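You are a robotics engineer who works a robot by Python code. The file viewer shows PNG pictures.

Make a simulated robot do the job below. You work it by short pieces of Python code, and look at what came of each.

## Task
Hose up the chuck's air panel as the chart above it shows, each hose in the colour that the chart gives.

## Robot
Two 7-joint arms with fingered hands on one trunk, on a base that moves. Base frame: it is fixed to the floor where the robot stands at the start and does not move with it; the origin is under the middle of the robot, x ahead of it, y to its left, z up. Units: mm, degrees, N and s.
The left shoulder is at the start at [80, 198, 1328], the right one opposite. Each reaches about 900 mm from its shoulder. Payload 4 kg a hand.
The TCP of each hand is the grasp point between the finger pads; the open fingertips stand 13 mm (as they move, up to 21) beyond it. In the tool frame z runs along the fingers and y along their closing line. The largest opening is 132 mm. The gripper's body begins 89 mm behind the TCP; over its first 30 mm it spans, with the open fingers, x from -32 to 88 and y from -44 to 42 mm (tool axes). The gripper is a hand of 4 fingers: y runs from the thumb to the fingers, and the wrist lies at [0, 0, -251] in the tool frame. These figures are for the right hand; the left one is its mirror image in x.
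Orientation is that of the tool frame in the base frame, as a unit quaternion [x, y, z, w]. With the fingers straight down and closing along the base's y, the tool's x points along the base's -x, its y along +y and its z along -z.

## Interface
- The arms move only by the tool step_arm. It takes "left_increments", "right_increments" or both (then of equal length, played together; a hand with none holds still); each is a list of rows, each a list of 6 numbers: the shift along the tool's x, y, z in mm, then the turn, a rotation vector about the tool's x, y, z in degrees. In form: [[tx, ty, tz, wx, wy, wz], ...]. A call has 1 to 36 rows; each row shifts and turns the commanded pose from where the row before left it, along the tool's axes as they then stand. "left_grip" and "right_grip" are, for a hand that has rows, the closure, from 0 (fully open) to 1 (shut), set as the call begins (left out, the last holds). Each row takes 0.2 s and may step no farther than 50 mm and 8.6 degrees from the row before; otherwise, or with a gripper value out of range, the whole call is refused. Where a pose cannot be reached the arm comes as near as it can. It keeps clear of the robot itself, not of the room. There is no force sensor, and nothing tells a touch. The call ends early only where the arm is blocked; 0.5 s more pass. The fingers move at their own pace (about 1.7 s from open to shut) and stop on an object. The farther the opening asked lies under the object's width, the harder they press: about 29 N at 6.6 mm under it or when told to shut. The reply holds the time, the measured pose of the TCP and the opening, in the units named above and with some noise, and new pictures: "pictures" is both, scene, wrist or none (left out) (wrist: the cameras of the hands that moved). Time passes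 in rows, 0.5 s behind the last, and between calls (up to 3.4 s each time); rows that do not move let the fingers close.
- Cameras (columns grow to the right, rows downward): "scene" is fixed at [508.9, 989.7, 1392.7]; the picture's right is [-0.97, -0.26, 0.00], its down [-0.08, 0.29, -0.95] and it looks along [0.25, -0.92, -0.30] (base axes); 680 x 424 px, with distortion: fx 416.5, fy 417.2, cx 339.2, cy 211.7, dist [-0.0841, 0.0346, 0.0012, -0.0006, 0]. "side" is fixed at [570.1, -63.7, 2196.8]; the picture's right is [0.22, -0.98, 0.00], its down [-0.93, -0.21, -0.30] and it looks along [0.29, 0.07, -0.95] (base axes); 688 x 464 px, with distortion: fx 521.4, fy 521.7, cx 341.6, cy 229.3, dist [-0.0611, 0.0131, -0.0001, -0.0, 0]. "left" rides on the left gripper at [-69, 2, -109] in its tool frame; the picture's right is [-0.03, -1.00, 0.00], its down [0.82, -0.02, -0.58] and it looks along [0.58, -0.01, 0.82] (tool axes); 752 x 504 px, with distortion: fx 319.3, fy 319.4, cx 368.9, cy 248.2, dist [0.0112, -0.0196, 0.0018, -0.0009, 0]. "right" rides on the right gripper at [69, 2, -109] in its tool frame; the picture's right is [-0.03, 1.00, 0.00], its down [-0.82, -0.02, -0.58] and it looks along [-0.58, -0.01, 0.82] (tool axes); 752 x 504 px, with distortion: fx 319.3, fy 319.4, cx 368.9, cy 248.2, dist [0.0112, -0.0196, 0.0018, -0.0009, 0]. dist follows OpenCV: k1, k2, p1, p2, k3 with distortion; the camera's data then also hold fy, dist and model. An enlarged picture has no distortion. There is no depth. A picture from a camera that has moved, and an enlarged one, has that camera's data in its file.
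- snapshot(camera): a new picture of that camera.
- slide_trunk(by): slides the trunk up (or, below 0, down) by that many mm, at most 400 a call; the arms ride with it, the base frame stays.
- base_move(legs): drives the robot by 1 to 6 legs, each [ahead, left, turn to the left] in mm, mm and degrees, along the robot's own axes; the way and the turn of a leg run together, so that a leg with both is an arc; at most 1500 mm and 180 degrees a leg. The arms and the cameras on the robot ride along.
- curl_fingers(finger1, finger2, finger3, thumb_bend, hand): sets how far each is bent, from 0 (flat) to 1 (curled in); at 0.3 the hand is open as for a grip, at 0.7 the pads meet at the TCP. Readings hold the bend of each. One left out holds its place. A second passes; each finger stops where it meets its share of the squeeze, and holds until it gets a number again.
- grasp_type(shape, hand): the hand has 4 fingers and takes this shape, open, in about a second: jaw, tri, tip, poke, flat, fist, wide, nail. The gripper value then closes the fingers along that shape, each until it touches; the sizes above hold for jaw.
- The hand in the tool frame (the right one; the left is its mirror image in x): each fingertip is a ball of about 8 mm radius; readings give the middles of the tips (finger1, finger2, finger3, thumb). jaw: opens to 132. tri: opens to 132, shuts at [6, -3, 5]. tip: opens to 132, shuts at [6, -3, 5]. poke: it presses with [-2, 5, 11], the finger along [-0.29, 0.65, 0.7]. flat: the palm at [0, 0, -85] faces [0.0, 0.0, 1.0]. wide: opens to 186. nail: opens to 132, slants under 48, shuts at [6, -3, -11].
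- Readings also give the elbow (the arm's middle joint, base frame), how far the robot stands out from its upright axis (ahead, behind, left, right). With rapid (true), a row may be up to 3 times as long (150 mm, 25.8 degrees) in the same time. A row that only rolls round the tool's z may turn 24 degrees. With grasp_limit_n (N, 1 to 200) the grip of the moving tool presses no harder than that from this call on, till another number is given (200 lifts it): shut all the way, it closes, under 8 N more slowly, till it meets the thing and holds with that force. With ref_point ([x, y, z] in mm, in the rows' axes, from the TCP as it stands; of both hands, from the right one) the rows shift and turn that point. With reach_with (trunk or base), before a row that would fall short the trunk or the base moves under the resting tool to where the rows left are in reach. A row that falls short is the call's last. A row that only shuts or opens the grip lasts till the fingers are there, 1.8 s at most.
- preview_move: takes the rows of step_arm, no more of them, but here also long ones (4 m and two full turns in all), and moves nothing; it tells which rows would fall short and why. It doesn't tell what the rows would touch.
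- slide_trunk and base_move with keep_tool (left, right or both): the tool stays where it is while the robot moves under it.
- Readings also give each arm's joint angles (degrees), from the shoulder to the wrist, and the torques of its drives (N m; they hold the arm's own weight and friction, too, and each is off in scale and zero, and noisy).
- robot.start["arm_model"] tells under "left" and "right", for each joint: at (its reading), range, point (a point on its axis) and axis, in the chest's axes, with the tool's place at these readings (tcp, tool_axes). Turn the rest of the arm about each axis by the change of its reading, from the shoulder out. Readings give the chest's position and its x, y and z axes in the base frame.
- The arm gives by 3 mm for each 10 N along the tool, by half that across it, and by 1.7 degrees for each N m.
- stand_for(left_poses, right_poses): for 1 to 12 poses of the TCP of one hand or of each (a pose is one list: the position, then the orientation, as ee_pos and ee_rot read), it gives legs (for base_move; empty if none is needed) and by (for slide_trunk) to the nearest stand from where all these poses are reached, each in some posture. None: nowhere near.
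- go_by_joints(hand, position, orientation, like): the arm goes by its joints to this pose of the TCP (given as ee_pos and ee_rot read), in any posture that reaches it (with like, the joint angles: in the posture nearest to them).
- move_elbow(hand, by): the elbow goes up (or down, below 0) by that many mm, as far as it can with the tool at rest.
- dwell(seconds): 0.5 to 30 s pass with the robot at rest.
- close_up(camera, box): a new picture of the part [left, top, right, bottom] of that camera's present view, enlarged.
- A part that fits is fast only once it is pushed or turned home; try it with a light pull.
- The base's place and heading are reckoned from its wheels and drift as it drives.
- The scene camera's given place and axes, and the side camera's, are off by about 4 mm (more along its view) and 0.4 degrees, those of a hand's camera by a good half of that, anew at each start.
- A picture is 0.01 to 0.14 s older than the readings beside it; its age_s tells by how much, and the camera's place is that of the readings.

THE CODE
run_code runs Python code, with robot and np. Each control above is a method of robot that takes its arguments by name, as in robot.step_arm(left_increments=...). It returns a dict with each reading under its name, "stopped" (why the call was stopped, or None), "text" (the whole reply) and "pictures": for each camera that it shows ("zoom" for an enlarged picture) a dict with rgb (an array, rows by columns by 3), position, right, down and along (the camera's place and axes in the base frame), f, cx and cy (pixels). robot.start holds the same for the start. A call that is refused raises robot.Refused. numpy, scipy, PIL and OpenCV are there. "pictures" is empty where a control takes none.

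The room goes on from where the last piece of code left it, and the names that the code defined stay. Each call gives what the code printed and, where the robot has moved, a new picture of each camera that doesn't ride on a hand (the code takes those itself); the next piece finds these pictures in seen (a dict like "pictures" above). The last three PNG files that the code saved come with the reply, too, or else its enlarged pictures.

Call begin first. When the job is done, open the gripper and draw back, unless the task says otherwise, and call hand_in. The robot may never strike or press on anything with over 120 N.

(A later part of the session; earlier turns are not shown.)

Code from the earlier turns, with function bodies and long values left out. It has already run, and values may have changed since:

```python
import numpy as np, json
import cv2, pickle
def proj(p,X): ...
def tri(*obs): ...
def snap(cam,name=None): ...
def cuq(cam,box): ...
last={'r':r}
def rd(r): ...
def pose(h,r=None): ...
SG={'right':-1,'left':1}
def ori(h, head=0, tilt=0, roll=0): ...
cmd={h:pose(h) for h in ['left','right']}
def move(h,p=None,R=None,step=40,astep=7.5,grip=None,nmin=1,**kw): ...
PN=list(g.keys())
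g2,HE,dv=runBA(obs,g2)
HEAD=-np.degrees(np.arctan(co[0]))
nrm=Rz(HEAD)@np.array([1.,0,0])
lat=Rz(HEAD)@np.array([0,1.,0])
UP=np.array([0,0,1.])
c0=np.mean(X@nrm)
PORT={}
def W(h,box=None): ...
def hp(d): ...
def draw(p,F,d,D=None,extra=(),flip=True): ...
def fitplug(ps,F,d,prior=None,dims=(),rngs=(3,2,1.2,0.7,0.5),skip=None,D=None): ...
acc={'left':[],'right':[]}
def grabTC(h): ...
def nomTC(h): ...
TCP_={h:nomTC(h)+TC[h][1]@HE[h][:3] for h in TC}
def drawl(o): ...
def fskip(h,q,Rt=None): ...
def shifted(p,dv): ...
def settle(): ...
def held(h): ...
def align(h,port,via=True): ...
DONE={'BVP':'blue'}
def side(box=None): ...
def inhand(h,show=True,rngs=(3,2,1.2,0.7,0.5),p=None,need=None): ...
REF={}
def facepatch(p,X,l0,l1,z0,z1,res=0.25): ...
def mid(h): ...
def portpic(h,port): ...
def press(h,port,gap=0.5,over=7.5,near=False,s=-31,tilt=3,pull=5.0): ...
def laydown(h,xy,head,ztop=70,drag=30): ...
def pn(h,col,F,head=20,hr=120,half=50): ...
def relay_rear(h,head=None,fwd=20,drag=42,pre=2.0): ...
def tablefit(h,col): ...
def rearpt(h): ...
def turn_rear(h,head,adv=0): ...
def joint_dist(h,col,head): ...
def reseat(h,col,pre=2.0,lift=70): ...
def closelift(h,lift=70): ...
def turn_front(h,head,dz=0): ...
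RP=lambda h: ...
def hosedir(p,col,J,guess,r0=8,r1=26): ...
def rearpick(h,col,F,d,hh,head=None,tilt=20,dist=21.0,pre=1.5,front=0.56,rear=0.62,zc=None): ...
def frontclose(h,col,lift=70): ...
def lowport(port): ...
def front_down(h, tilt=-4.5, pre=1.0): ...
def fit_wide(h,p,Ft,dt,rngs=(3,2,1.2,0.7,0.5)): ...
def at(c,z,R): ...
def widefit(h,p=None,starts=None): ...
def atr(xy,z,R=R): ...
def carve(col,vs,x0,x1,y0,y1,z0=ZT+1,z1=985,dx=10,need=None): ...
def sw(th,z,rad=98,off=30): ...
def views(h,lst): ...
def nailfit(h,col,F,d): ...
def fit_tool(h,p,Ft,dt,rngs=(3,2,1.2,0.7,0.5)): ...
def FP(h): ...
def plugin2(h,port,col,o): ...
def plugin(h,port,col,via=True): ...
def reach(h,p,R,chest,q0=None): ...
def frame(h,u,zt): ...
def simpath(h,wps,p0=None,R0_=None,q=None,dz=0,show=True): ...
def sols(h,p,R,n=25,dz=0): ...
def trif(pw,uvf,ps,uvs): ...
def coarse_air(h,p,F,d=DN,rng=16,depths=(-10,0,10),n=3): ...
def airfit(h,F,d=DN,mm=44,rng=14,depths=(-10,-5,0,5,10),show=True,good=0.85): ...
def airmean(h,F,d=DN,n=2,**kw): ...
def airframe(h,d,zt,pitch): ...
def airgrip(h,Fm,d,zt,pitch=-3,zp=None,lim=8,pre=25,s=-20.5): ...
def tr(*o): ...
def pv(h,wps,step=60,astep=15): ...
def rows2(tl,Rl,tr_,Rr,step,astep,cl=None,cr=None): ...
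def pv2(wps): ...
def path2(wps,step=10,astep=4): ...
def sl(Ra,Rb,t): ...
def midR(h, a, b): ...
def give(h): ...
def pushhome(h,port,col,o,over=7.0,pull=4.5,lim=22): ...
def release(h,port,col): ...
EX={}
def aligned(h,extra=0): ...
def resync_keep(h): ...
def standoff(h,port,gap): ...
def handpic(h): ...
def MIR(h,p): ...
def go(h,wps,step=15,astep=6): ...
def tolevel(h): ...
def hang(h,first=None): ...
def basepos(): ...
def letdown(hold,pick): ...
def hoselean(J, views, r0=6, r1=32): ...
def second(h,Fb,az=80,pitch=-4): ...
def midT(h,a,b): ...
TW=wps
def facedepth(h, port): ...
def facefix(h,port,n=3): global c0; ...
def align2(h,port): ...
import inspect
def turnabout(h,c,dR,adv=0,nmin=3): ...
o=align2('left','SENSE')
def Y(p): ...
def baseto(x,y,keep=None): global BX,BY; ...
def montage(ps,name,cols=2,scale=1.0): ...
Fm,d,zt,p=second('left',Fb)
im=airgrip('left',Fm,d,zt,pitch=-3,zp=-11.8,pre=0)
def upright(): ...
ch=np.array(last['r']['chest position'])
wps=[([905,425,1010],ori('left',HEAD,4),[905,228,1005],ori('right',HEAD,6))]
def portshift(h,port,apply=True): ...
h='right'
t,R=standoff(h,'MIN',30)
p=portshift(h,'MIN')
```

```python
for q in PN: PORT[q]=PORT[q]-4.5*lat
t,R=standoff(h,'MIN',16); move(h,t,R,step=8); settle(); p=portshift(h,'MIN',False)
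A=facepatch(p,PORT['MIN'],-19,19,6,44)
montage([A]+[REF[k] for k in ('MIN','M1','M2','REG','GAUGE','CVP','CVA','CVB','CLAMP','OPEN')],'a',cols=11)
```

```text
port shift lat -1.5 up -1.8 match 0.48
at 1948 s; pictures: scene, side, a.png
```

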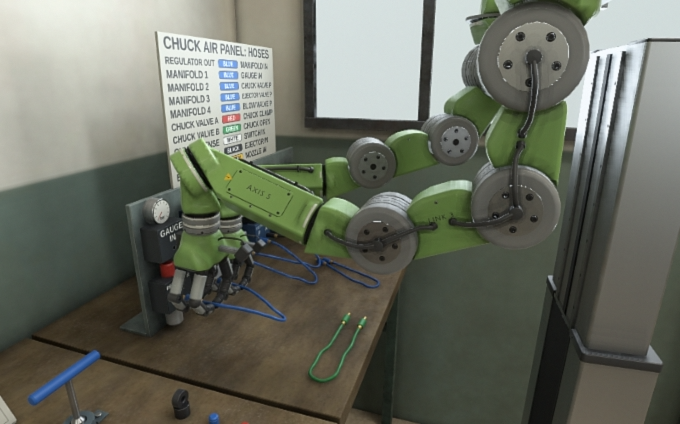

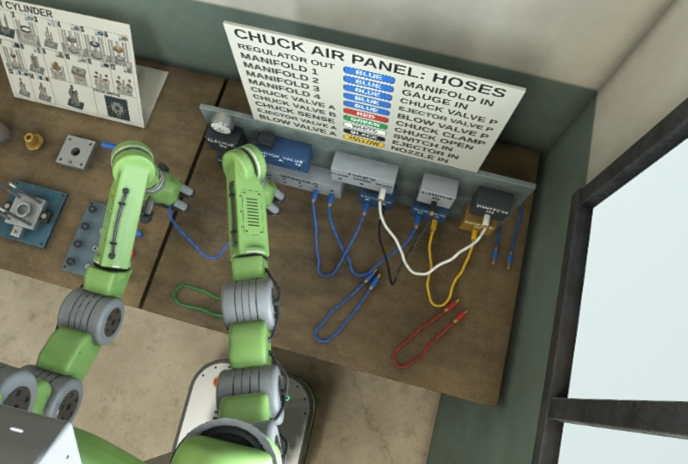

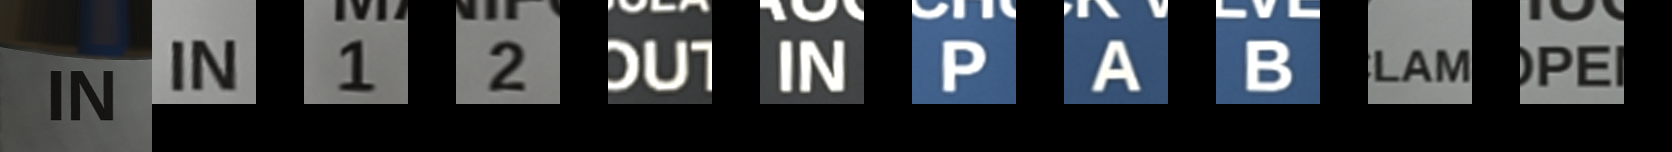

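```python
TC={'MIN':34,'M1':34,'M2':34}
def lmatch(p,port,X=None):
    X=PORT[port] if X is None else X; k=TC.get(port,0)
    A=facepatch(p,X,-19,19,6,44).astype(np.float32).mean(2)[k:]; T=REF[port].astype(np.float32).mean(2)[k:]
    M=cv2.matchTemplate(cv2.GaussianBlur(A,(0,0),1.5),T,cv2.TM_CCOEFF_NORMED); i,j=np.unravel_index(M.argmax(),M.shape)
    return (j-24)*0.25*lat+(i-24)*0.25*UP,M.max()
def camfix(h,port,p):
    for it in range(2):
        s,m=lmatch(p,port); p=shifted(p,s)
    return p,m
def portfix(h,port,n=3):
    # the base drifts only in the floor plane: the label's known height gives the depth
    global c0
    out=[]
    for i in range(n):
        p=portpic(h,port); q,m=camfix(h,port,p); s=p['position']-q['position']; v=PORT[port]+22*UP+s-p['position']; k=-s[2]/v[2]; e=s+k*v
        if m>0.85: out.append([e@nrm,e@lat])
        if i<n-1: settle()
    print(' port off (depth,lat)',np.array(out).ravel(),'m %.2f'%m)
    if out:
        a,b=np.mean(out,0); c0+=a
        for q in PN: PORT[q]=PORT[q]+a*nrm+b*lat
def seatgap(h,port,p=None,show=True):
    X=PORT[port]
    if p is None:
        p0=W(h); u,v=proj(p0,X+2*UP-6*nrm); half=max(42,319*37/((X-p0['position'])@p0['along'])); p=W(h,[u-half*1.492,v-half,u+half*1.492,v+half])
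    p,m=camfix(h,port,p)
    pr=lambda F,d:[(F-X)@lat/0.3,(F-X)[2]/0.05,d[2]/0.01]
    best=None
    for g0 in (0.3,3,6):
        F,d,info=fitplug([p],X-g0*nrm,nrm,pr,skip=fskip(h,None) if p.get('hand')==h else None,rngs=(2,1.2,.7,.5))
        if best is None or info['inl']>best[2]+0.03: best=(F,d,info['inl'])
        if best[2]>0.7: break
    F,d,inl=best; e=X-F
    if show: print(' %s seat gap %.2f lat %.2f | match %.2f inl %.2f'%(port,e@nrm,e@lat,m,inl))
    return e@nrm,draw(p,F,d)[:,176:576]
portfix(h,'MIN',2); inhand(h); EX['MIN']=1.0
o=align(h,'MIN',via=False); montage([drawl(o)],'a',cols=1)
```

```text
port off (depth,lat) [-3.05 -1.37 -3.05 -1.37] m 0.93
Traceback (most recent call last):
  File "code225", line 37, in <module>
    portfix(h,'MIN',2); inhand(h); EX['MIN']=1.0
                        ~~~~~~^^^
  File "code42", line 22, in inhand
    p=p or handpic(h); best=fit_tool(h,p,*IH[h],rngs)
                            ~~~~~~~~^^^^^^^^^^^^^^^^^
  File "code140", line 3, in fit_tool
    tt,Rt=camtool(p); z0=ZP[SHAPE[h]]
          ~~~~~~~^^^
  File "code21", line 4, in camtool
    h=p['hand']; Rn=TC[h][1]@Rot.from_rotvec(np.radians(HE[h][3:])).as_matrix()
                    ~~^^^
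KeyError: 'right'
at 1949 s; pictures: scene, side, 2384_zoom.png, 2387_zoom.png, 2388_zoom.png
```

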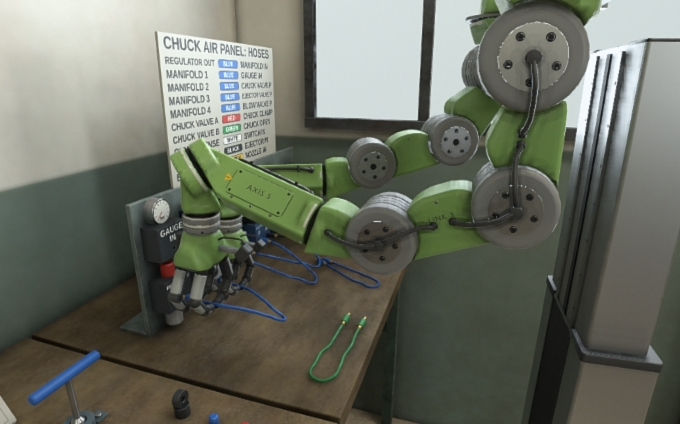

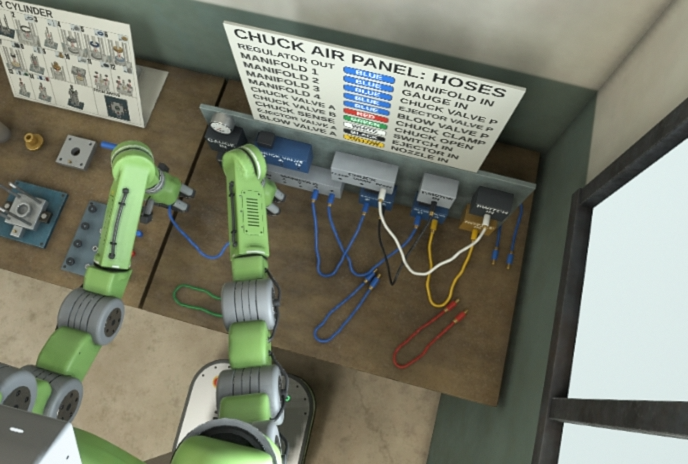

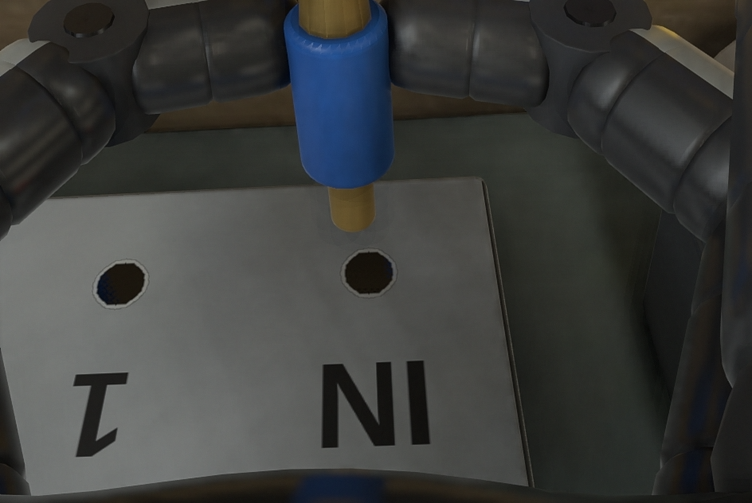

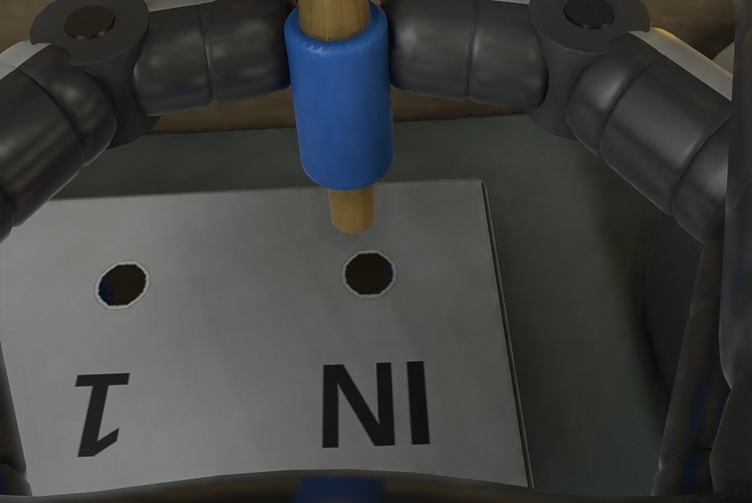

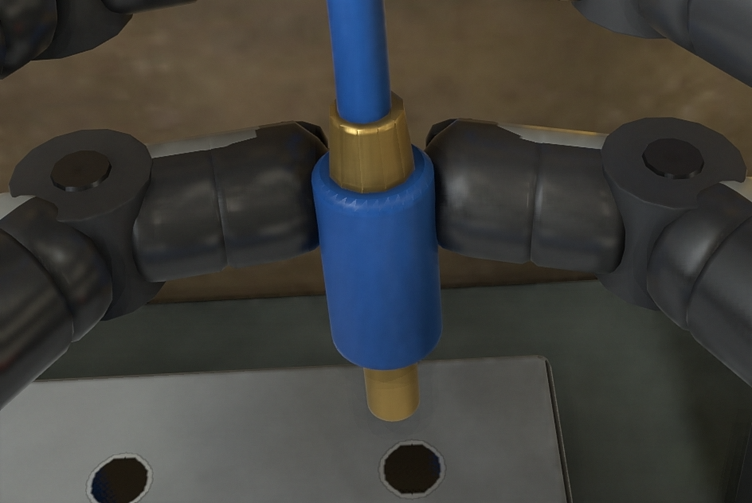

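```python
import linecache
CROP=TC
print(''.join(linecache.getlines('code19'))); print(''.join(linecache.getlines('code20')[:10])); print(type(acc), {k:np.shape(v) for k,v in acc.items()} if isinstance(acc,dict) else None); print(TCP_,HE)
```

```text
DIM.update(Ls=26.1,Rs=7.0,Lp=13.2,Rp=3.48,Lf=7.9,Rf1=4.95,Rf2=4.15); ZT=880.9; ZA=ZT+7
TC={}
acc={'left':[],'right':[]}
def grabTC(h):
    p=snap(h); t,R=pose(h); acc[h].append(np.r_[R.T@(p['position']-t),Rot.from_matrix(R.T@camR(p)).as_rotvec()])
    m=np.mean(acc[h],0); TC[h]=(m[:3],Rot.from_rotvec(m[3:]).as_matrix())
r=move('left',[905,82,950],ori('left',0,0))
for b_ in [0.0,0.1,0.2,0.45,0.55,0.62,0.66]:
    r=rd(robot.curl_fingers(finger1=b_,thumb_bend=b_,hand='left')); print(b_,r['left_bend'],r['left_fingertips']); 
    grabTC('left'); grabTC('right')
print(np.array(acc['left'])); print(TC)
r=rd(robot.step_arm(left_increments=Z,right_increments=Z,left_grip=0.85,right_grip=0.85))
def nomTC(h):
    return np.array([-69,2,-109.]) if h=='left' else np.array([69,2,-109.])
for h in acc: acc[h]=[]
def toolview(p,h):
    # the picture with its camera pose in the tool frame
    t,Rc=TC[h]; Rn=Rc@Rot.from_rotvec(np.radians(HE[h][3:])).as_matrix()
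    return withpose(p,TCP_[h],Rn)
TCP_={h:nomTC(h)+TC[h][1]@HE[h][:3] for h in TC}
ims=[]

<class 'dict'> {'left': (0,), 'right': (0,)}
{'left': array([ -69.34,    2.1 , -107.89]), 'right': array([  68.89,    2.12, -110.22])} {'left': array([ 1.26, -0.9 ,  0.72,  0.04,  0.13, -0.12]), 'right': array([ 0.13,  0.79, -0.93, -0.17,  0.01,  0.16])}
at 1949 s; pictures: none, as the robot has not moved
```

```python
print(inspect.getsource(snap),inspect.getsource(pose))
TC={}
def lmatch(p,port,X=None):
    X=PORT[port] if X is None else X; k=CROP.get(port,0)
    A=facepatch(p,X,-19,19,6,44).astype(np.float32).mean(2)[k:]; T=REF[port].astype(np.float32).mean(2)[k:]
    M=cv2.matchTemplate(cv2.GaussianBlur(A,(0,0),1.5),T,cv2.TM_CCOEFF_NORMED); i,j=np.unravel_index(M.argmax(),M.shape)
    return (j-24)*0.25*lat+(i-24)*0.25*UP,M.max()
for k in range(12):
    settle(); grabTC('left'); grabTC('right')
for h_ in acc: a=np.array(acc[h_]); print(h_,a[:,:3].mean(0),a[:,:3].std(0),np.degrees(a[:,3:].mean(0)),np.degrees(a[:,3:].std(0))); print(np.round(TC[h_][1],4).tolist(), nomTC(h_)+TC[h_][1]@HE[h_][:3])
inhand('right'); inhand('left')
```

```text
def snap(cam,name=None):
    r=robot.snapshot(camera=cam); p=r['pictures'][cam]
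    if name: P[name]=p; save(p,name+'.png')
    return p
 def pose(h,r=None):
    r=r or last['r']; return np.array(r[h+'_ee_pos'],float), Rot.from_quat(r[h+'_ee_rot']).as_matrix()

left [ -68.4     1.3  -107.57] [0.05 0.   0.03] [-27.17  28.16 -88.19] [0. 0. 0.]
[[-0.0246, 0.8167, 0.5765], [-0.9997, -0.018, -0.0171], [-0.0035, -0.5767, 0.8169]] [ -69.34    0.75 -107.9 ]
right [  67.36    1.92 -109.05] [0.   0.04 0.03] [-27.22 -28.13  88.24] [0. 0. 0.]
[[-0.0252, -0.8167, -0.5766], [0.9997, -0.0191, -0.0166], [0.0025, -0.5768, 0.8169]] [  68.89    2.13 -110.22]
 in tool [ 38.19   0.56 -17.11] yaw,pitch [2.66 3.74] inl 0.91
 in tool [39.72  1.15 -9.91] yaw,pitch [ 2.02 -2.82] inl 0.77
at 1955 s; pictures: scene, side, 2426_zoom.png, 2427_zoom.png
```

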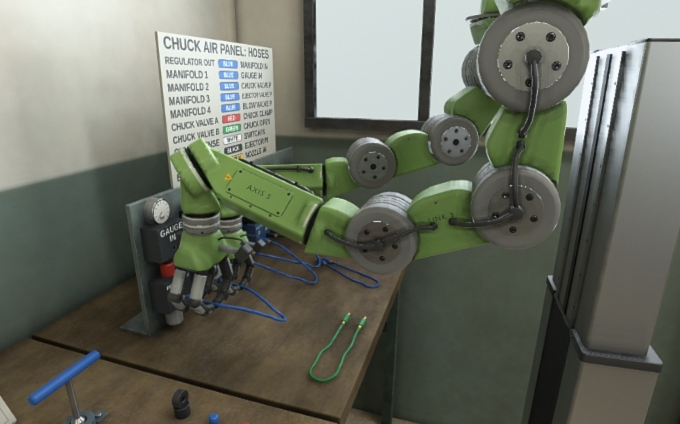

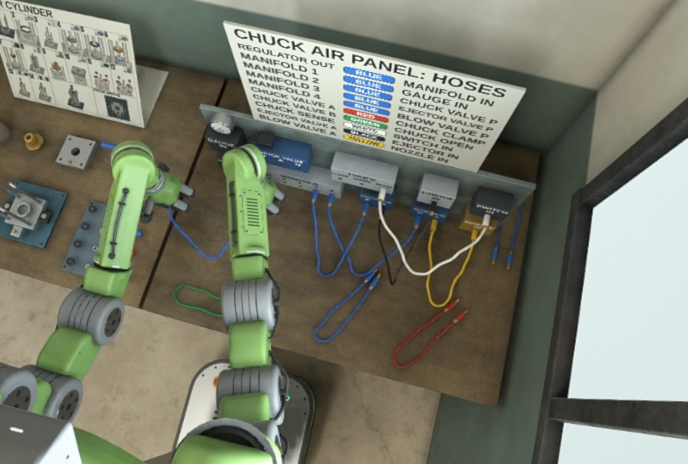

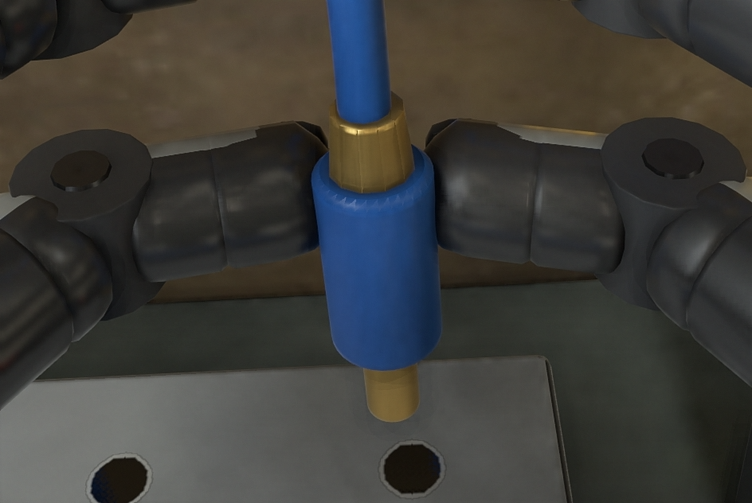

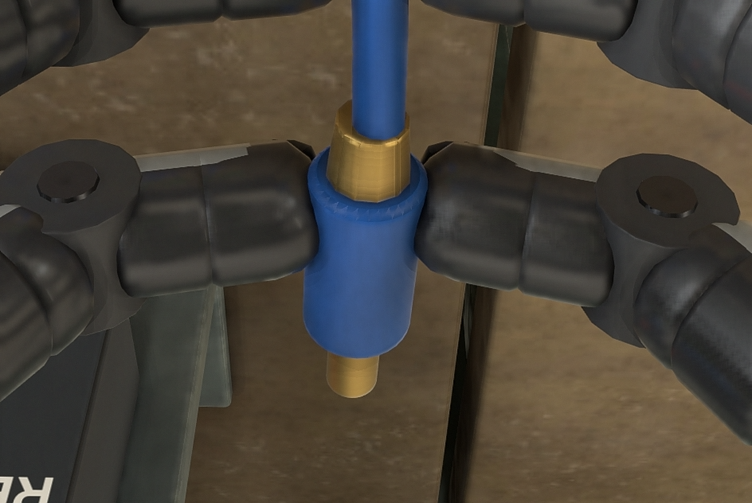

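```python
h='right'; EX['MIN']=1.0
o=align(h,'MIN',via=False); print(hp(cmd[h][1]@np.array([SG[h],0,0]))); montage([drawl(o),W(h)['rgb'][::-1,::-1]],'a',cols=2)
```

```text
look gap 12.7 lat 2.49 up 0.31 | yaw -0.4 pitch 5.2 | rim 48 sc 0.89 inl 0.91 [ 38.24   0.55 -17.11]
 look gap 7.6 lat 0.27 up -0.35 | yaw -0.3 pitch 5.3 | rim 34 sc 0.85 inl 0.91 [ 38.36   0.54 -17.06]
 look gap 5.5 lat -0.41 up -0.98 | yaw -0.4 pitch 5.5 | rim 27 sc 0.82 inl 0.91 [ 38.41   0.53 -17.05]
 look gap 4.3 lat 0.32 up -0.19 | yaw -0.3 pitch 5.6 | rim 28 sc 0.83 inl 0.91 [ 38.36   0.53 -17.12]
(np.float64(-5.443047832804253), np.float64(1.0000000000000004))
at 1960 s; pictures: scene, side, a.png
```

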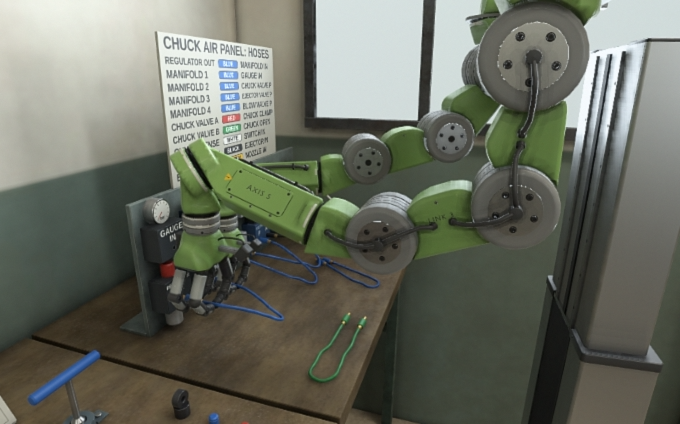

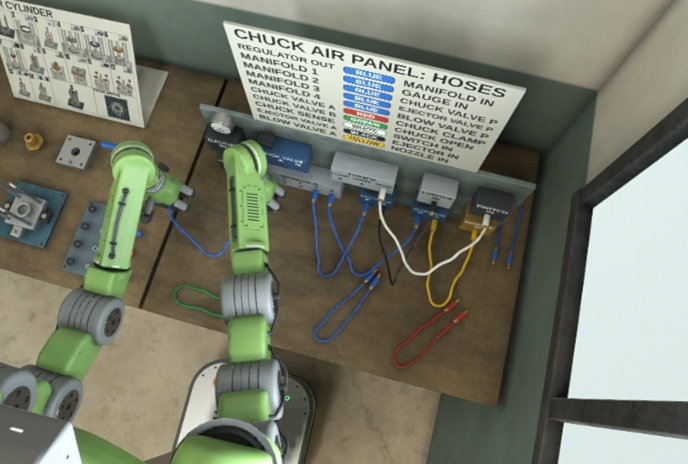

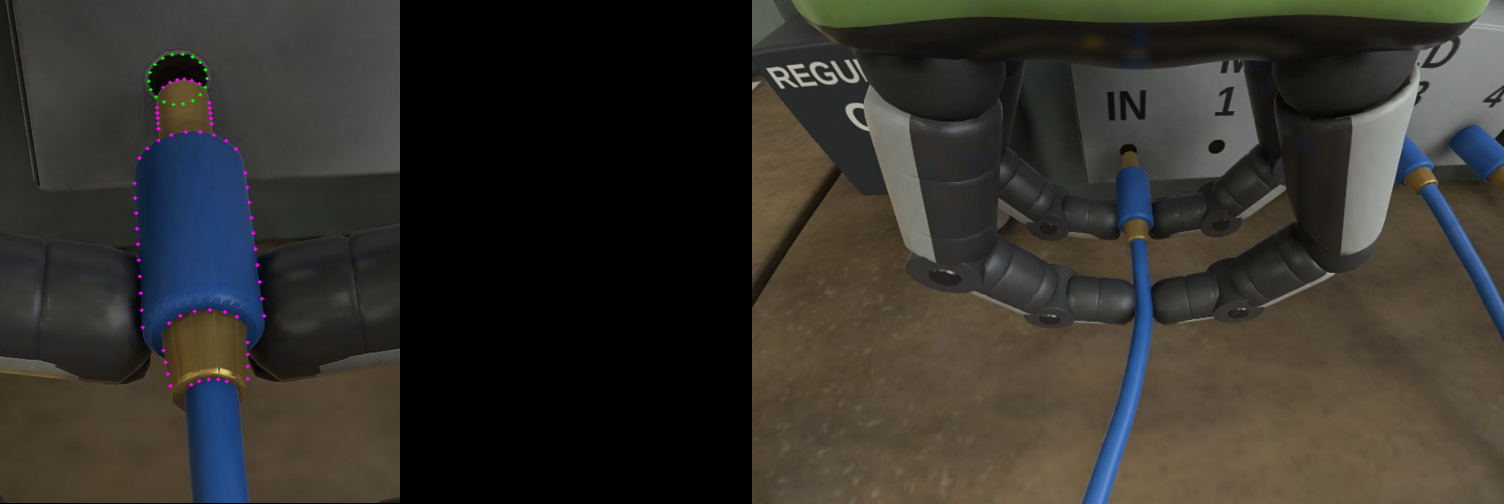

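```python
gap,ims=plugin2(h,'MIN','blue',o); montage(ims,'a',cols=4)
```

```text
chk gap 9.8 (11.4) lat -0.5 up 0.9 | pitch 9.2 give 2.4 J6 0.67 inl 0.75
 chk gap 9.5 (9.9) lat -1.3 up 0.3 | pitch 10.2 give 2.6 J6 0.83 inl 0.75
 gap at regrip 6.9 0.16 0.9410906
at 1966 s; pictures: scene, side, a.png
```

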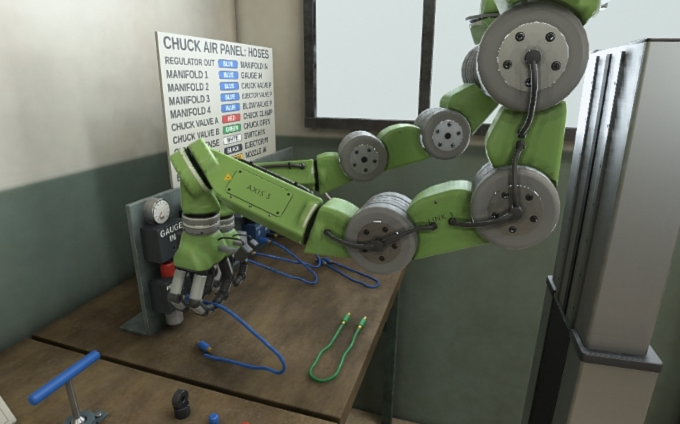

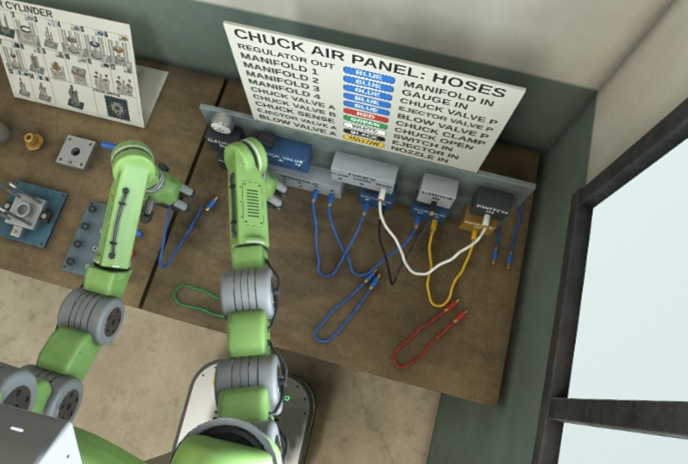

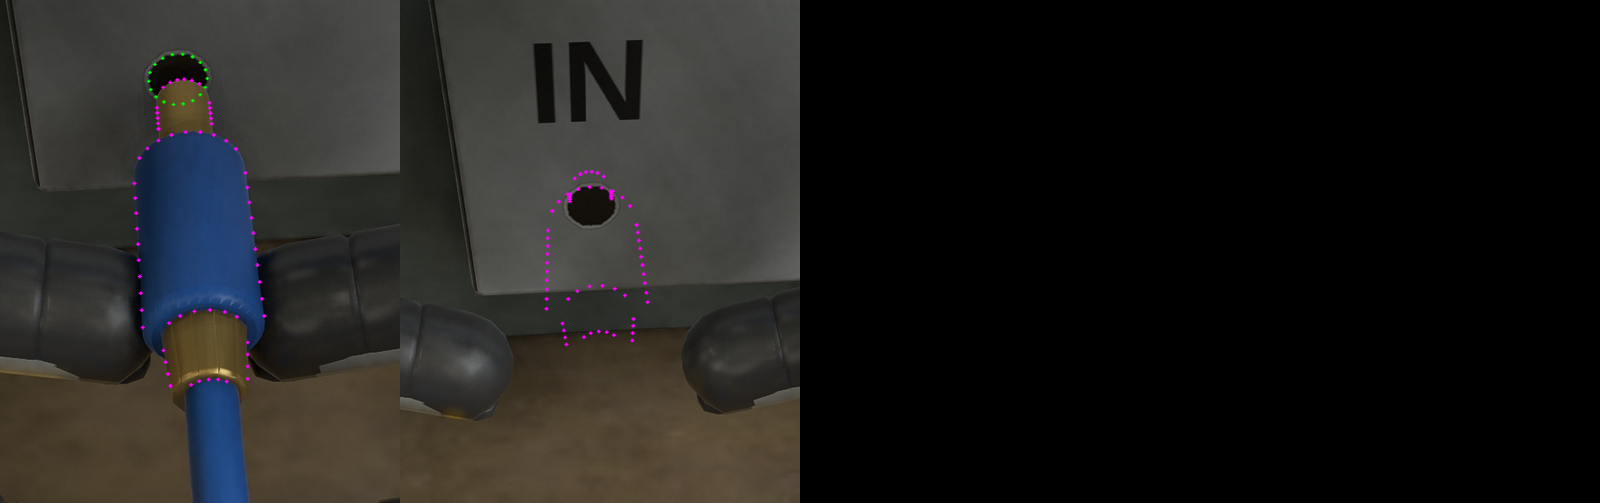

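```python
go('right',[(cmd['right'][0]-40*nrm+15*UP,None),([890,170,1050],ori('right',0,4)),([860,60,1080],ori('right',0,2))])
go('left',[([890,390,1080],ori('left',0,8))],step=8)
baseto(250,230)
go('right',[(MIR('right',[850,290,1060]),ori('right',0,0))])
go('left',[(MIR('left',[880,110,1120]),midR('left',100,60)),(MIR('left',[870,85,1150]),midR('left',92,30)),(MIR('left',[880,55,1200]),midR('left',45,10)),(MIR('left',[900,35,1235]),midR('left',30,0))],step=8,astep=4)
rd(robot.dwell(seconds=15)); inhand('left')
PS=cuq('scene',[230,130,430,330]); PD=side([150,190,350,340])
montage([PS['rgb'],PD['rgb']],'a',cols=2)
```

```text
base [250.7 231.    0.2] None
 in tool [39.48  0.27 -9.78] yaw,pitch [-0.04 -4.2 ] inl 0.8
at 2002 s; pictures: scene, side, a.png
```

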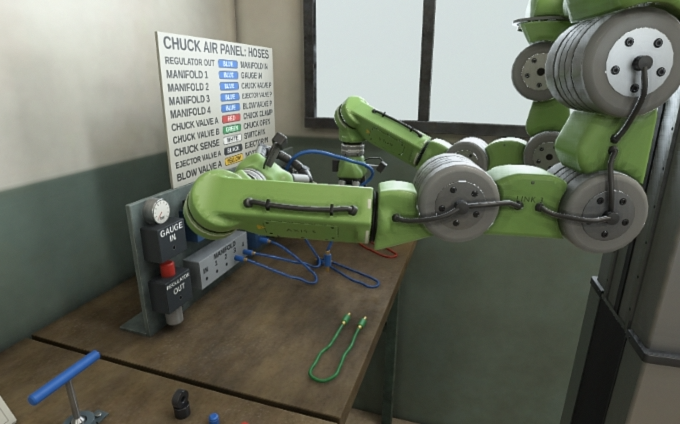

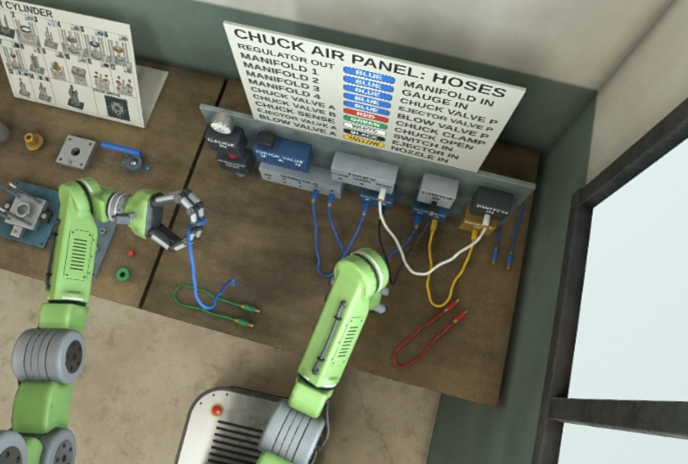

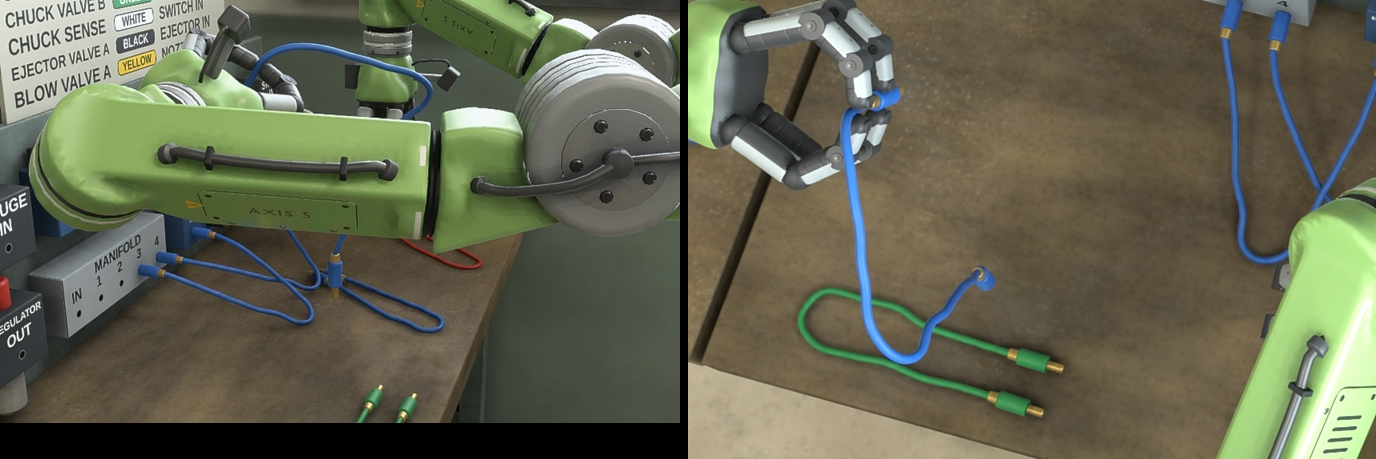

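```python
Fb,err=tri((PS,(335,286)),(PD,(298,281))); print(Fb,err)
Fb=Fb+[1,-4,-5]
sh=Y([835,5,Fb[2]+12])-Fb; print(sh)
go('left',[(cmd['left'][0]+sh,None)],step=3); Fb=Fb+sh; rd(robot.dwell(seconds=10))
Fm,d,zt,p=second('right',Fb); montage([draw(p,Fm,d,flip=False),W('right')['rgb']],'a')
```

```text
[ 739.63  227.1  1027.23] [0.4 0.4]
[ 0.37 11.9  12.  ]
 air [ 738.56  242.06 1023.73] [ 0. -0. -1.] in tool [45.45 -2.38 58.96] inl 1.0
 air [ 738.61  241.95 1023.81] [ 0. -0. -1.] in tool [45.38 -2.31 58.84] inl 0.97
at 2033 s; pictures: scene, side, a.png
```

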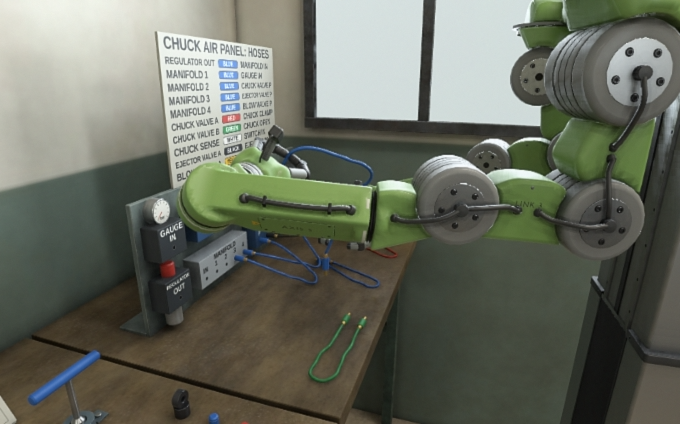

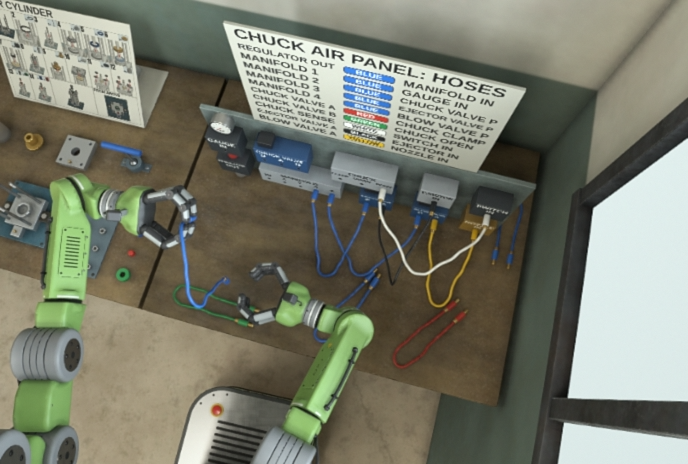

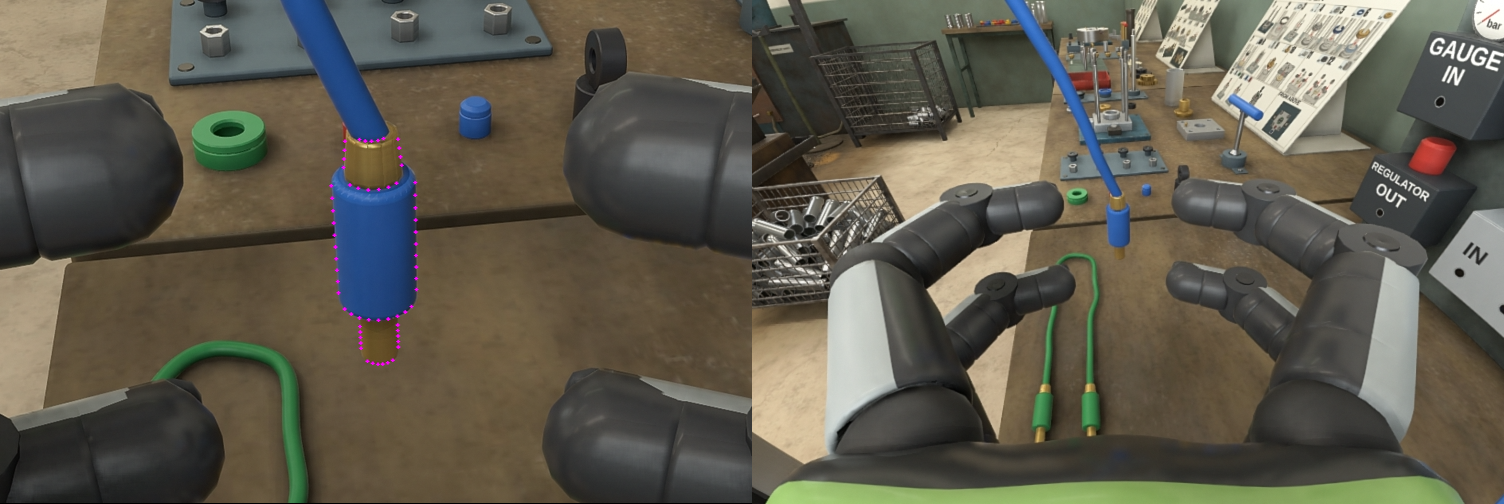

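```python
im=airgrip('right',Fm,d,zt,pitch=-3,zp=-11.0,pre=0); montage([im,mid('right')],'a',cols=2)
```

```text
air [ 737.93  241.97 1023.21] [-0.  0. -1.] in tool [ 39.92   1.22 -10.36] inl 0.98
 air [ 738.31  242.45 1022.97] [ 0. -0. -1.] in tool [40.13  1.62 -9.81] inl 0.98
 in tool [ 38.94  -0.98 -10.43] yaw,pitch [-1.2 -5.8] inl 0.83
 tips [  4.   -9.3  11.8 -12.  -12.3 -11.1  -6.5  -8.3]
at 2040 s; pictures: scene, side, a.png
```

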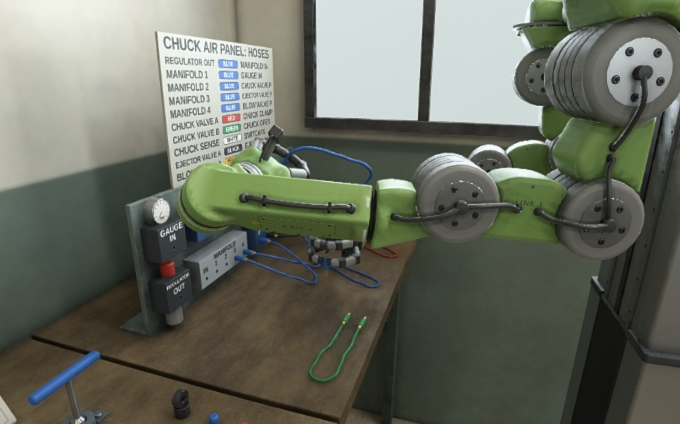

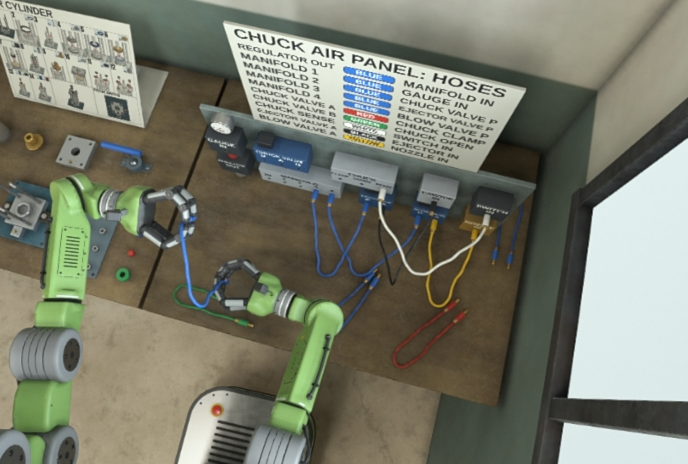

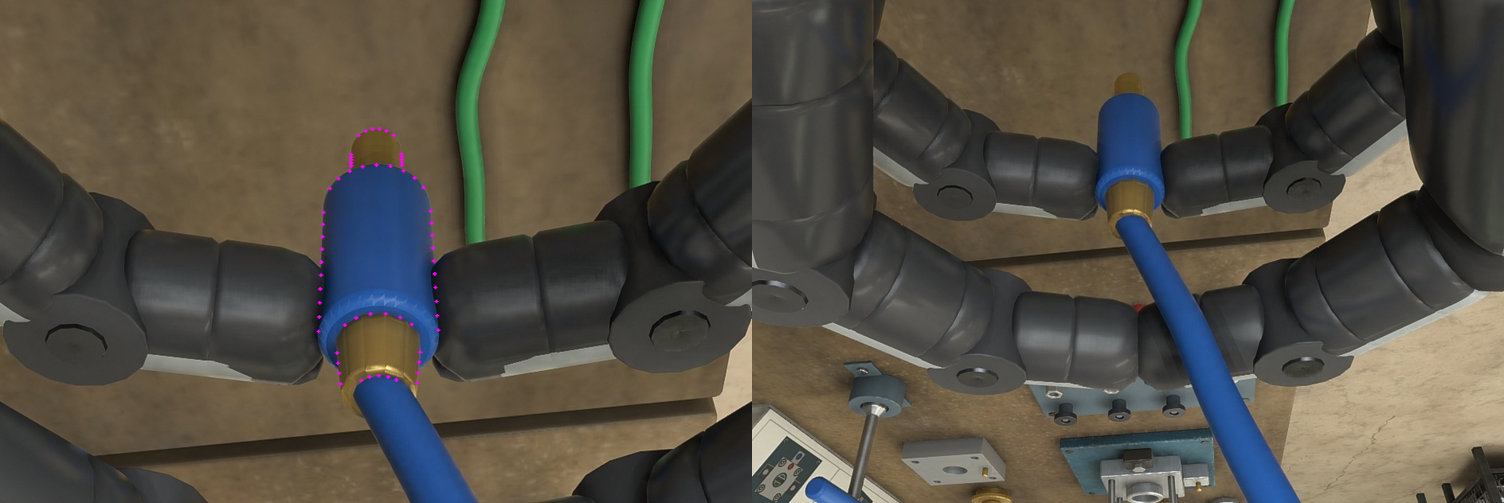

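```python
def upright(top='right'):
    lo='left' if top=='right' else 'right'
    A=[([855,55,1075],midR(lo,20,5),[880,55,1180],midR(top,45,10)),([865,80,1065],midR(lo,70,25),[870,85,1120],midR(top,95,30)),
       ([875,90,1065],midR(lo,98,55),[875,100,1090],midR(top,105,60)),([890,103,1070],ori(lo,HEAD,8),[885,100,1085],ori(top,HEAD,12))]
    wps=[((MIR(lo,a),Ra,MIR(top,b),Rb) if top=='right' else (MIR(top,b),Rb,MIR(lo,a),Ra)) for a,Ra,b,Rb in A]
    if not pv2(wps): raise RuntimeError('preview')
    path2(wps); settle(); a=inhand('left'); b=inhand('right'); return [mid('left'),mid('right')]
print(np.abs(midR('left',20,5)-TW[0][1]).max(),np.abs(midR('left',70,25)-TW[1][1]).max(),np.abs(midR('right',95,30)-TW[1][3]).max())
montage(upright('left'),'a')
```

```text
0.0 0.0 0.1743114854953164
 in tool [ 35.19   8.03 -10.12] yaw,pitch [ 14.16 -15.17] inl 0.42
 in tool [ 38.59  -0.58 -10.36] yaw,pitch [ 0.48 -9.14] inl 0.84
at 2051 s; pictures: scene, side, a.png
```

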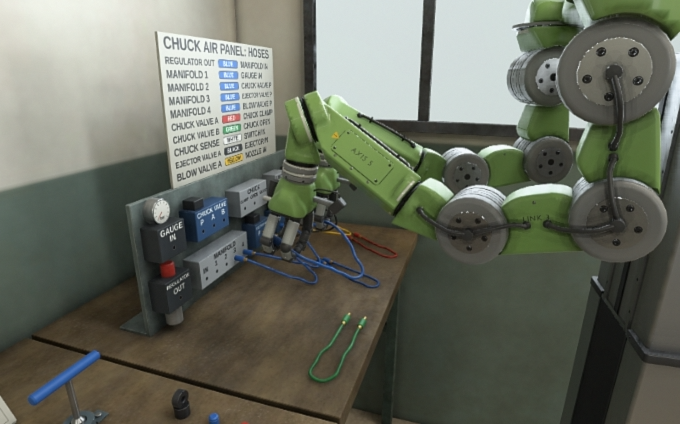

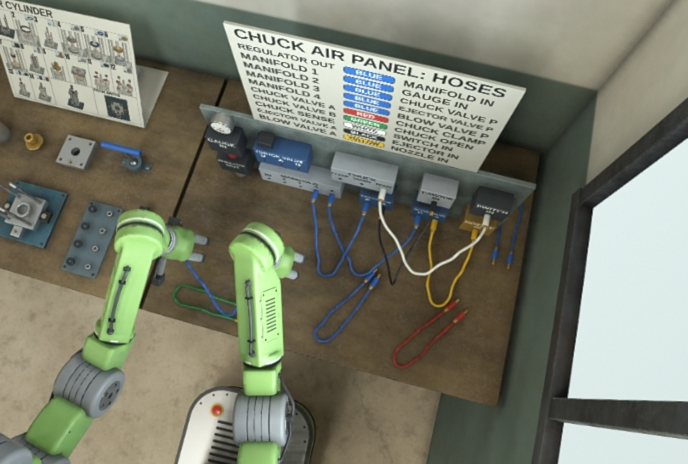

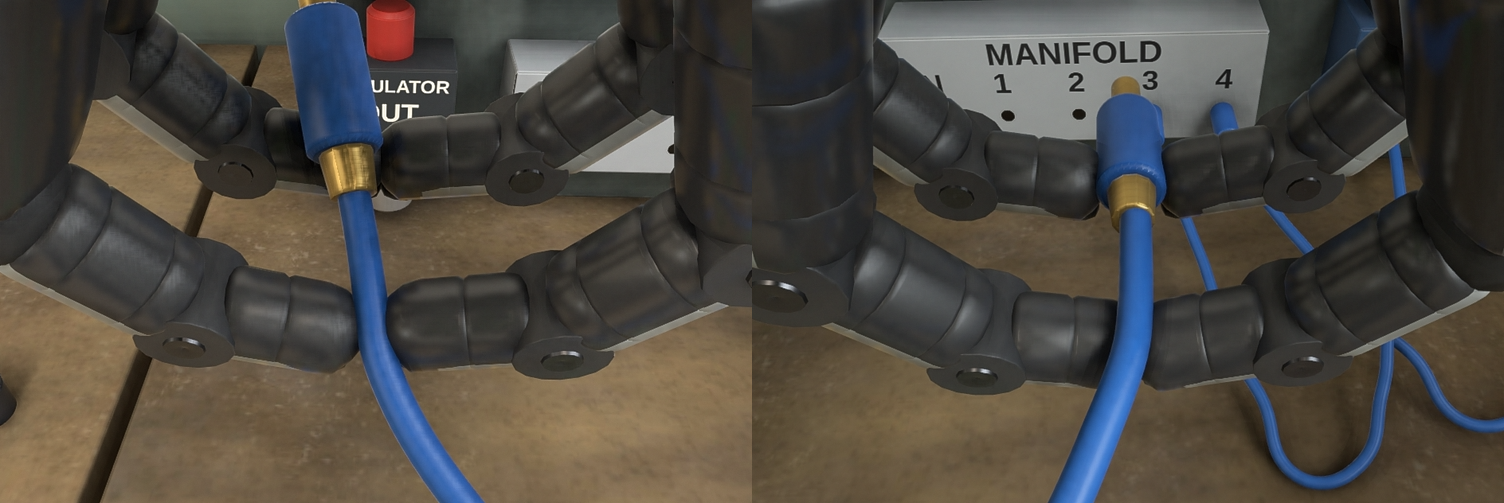

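```python
baseto(348,250)
wps=[([890,420,1010],ori('left',HEAD,4),[905,226,1000],ori('right',HEAD,9))]
if pv2(wps): path2(wps)
def align3(h,port):
    inhand(h); t,R=standoff(h,port,22); go(h,[(t,R)],step=12,astep=4); settle(); inhand(h)
    if not held(h): raise RuntimeError('plug lost')
    portfix(h,port,1); portfix(h,port,1); return align(h,port,via=False)
h='right'; o=align3(h,'MIN'); print(hp(cmd[h][1]@np.array([SG[h],0,0]))); montage([drawl(o),W(h)['rgb'][::-1,::-1]],'a',cols=2)
```

```text
base [350.6 245.   -0.3] None
 in tool [ 39.24  -0.55 -10.  ] yaw,pitch [ 0.53 -8.63] inl 0.84
 in tool [ 38.7   -0.76 -10.36] yaw,pitch [-0.34 -9.01] inl 0.86
 port off (depth,lat) [ 2.5 -0.8] m 0.96
 port off (depth,lat) [ 0.63 -0.01] m 0.97
 look gap 9.9 lat 0.82 up -2.54 | yaw 0.1 pitch 0.6 | rim 28 sc 0.83 inl 0.84 [ 39.23  -0.8  -10.02]
 look gap 8.5 lat -0.32 up -0.65 | yaw 0.1 pitch 0.6 | rim 31 sc 0.84 inl 0.86 [ 39.05  -0.81 -10.18]
 look gap 5.3 lat -0.91 up -0.99 | yaw -0.0 pitch 0.6 | rim 25 sc 0.81 inl 0.83 [ 39.04  -0.8  -10.19]
 look gap 4.6 lat -0.28 up 0.13 | yaw -0.0 pitch 0.5 | rim 27 sc 0.82 inl 0.84 [ 38.88  -0.8  -10.33]
 look gap 4.4 lat -0.29 up 0.29 | yaw -0.0 pitch 0.5 | rim 27 sc 0.82 inl 0.83 [ 39.    -0.8  -10.22]
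 look gap 4.5 lat -0.28 up 0.21 | yaw -0.0 pitch 0.5 | rim 27 sc 0.82 inl 0.84 [ 38.87  -0.8  -10.34]
(np.float64(-2.4496305793628776), np.float64(9.009110444461152))
at 2067 s; pictures: scene, side, a.png
```

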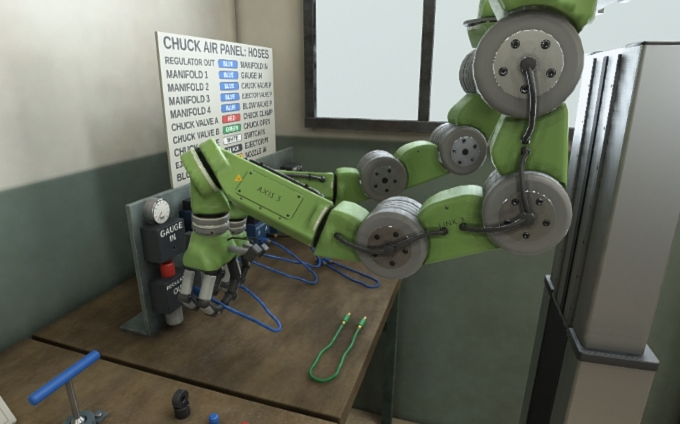

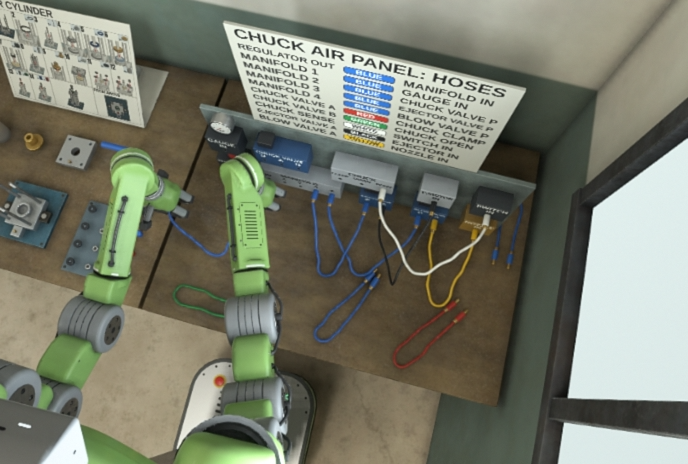

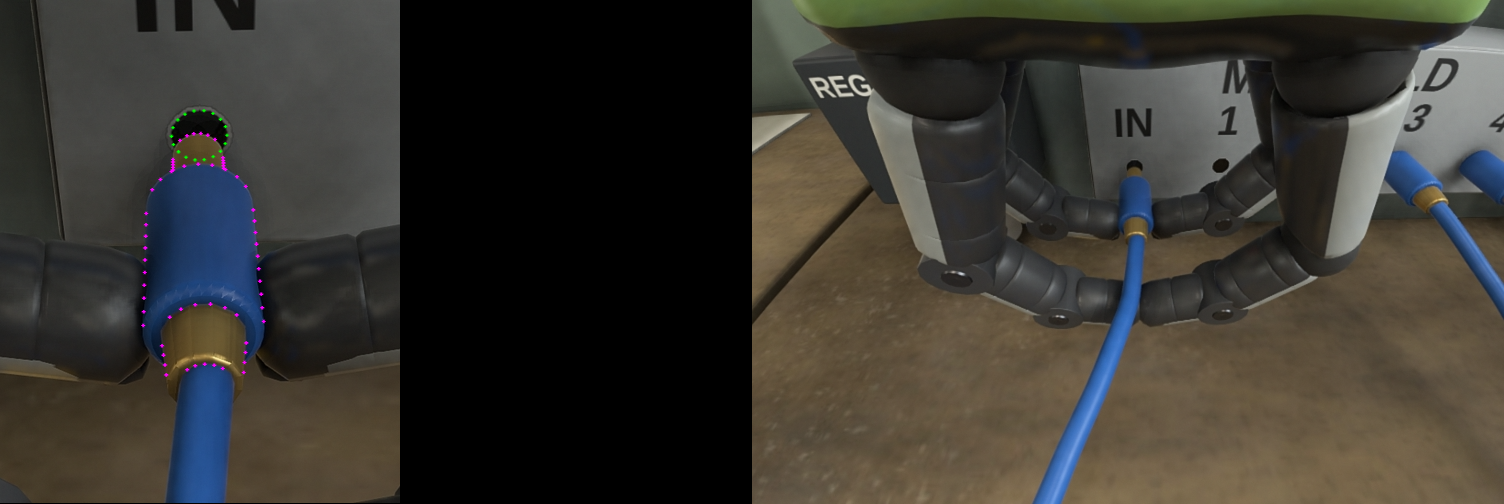

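```python
im=pushhome(h,'MIN','blue',o,lim=16); print(DONE.get('MIN')); montage([im,mid('left')],'a',cols=2)
```

```text
chk gap 8.1 (9.6) lat -1.2 up 1.1 | pitch -0.8 give 0.7 J6 0.59 inl 0.58
 push gaps [ 8.23  4.38  3.85  1.62 -0.8  -0.86 -0.45 -1.  ] give [ 0.22  1.42  4.81  3.73  4.53  5.34  4.47 -1.59] J6 [0.54, 0.76, 1.29, 1.25, 1.84, 1.9, 1.91, -0.38]
 MIN seat gap -0.44 lat -0.11 | match 0.98 inl 0.73
('blue', -0.44)
at 2082 s; pictures: scene, side, a.png
```

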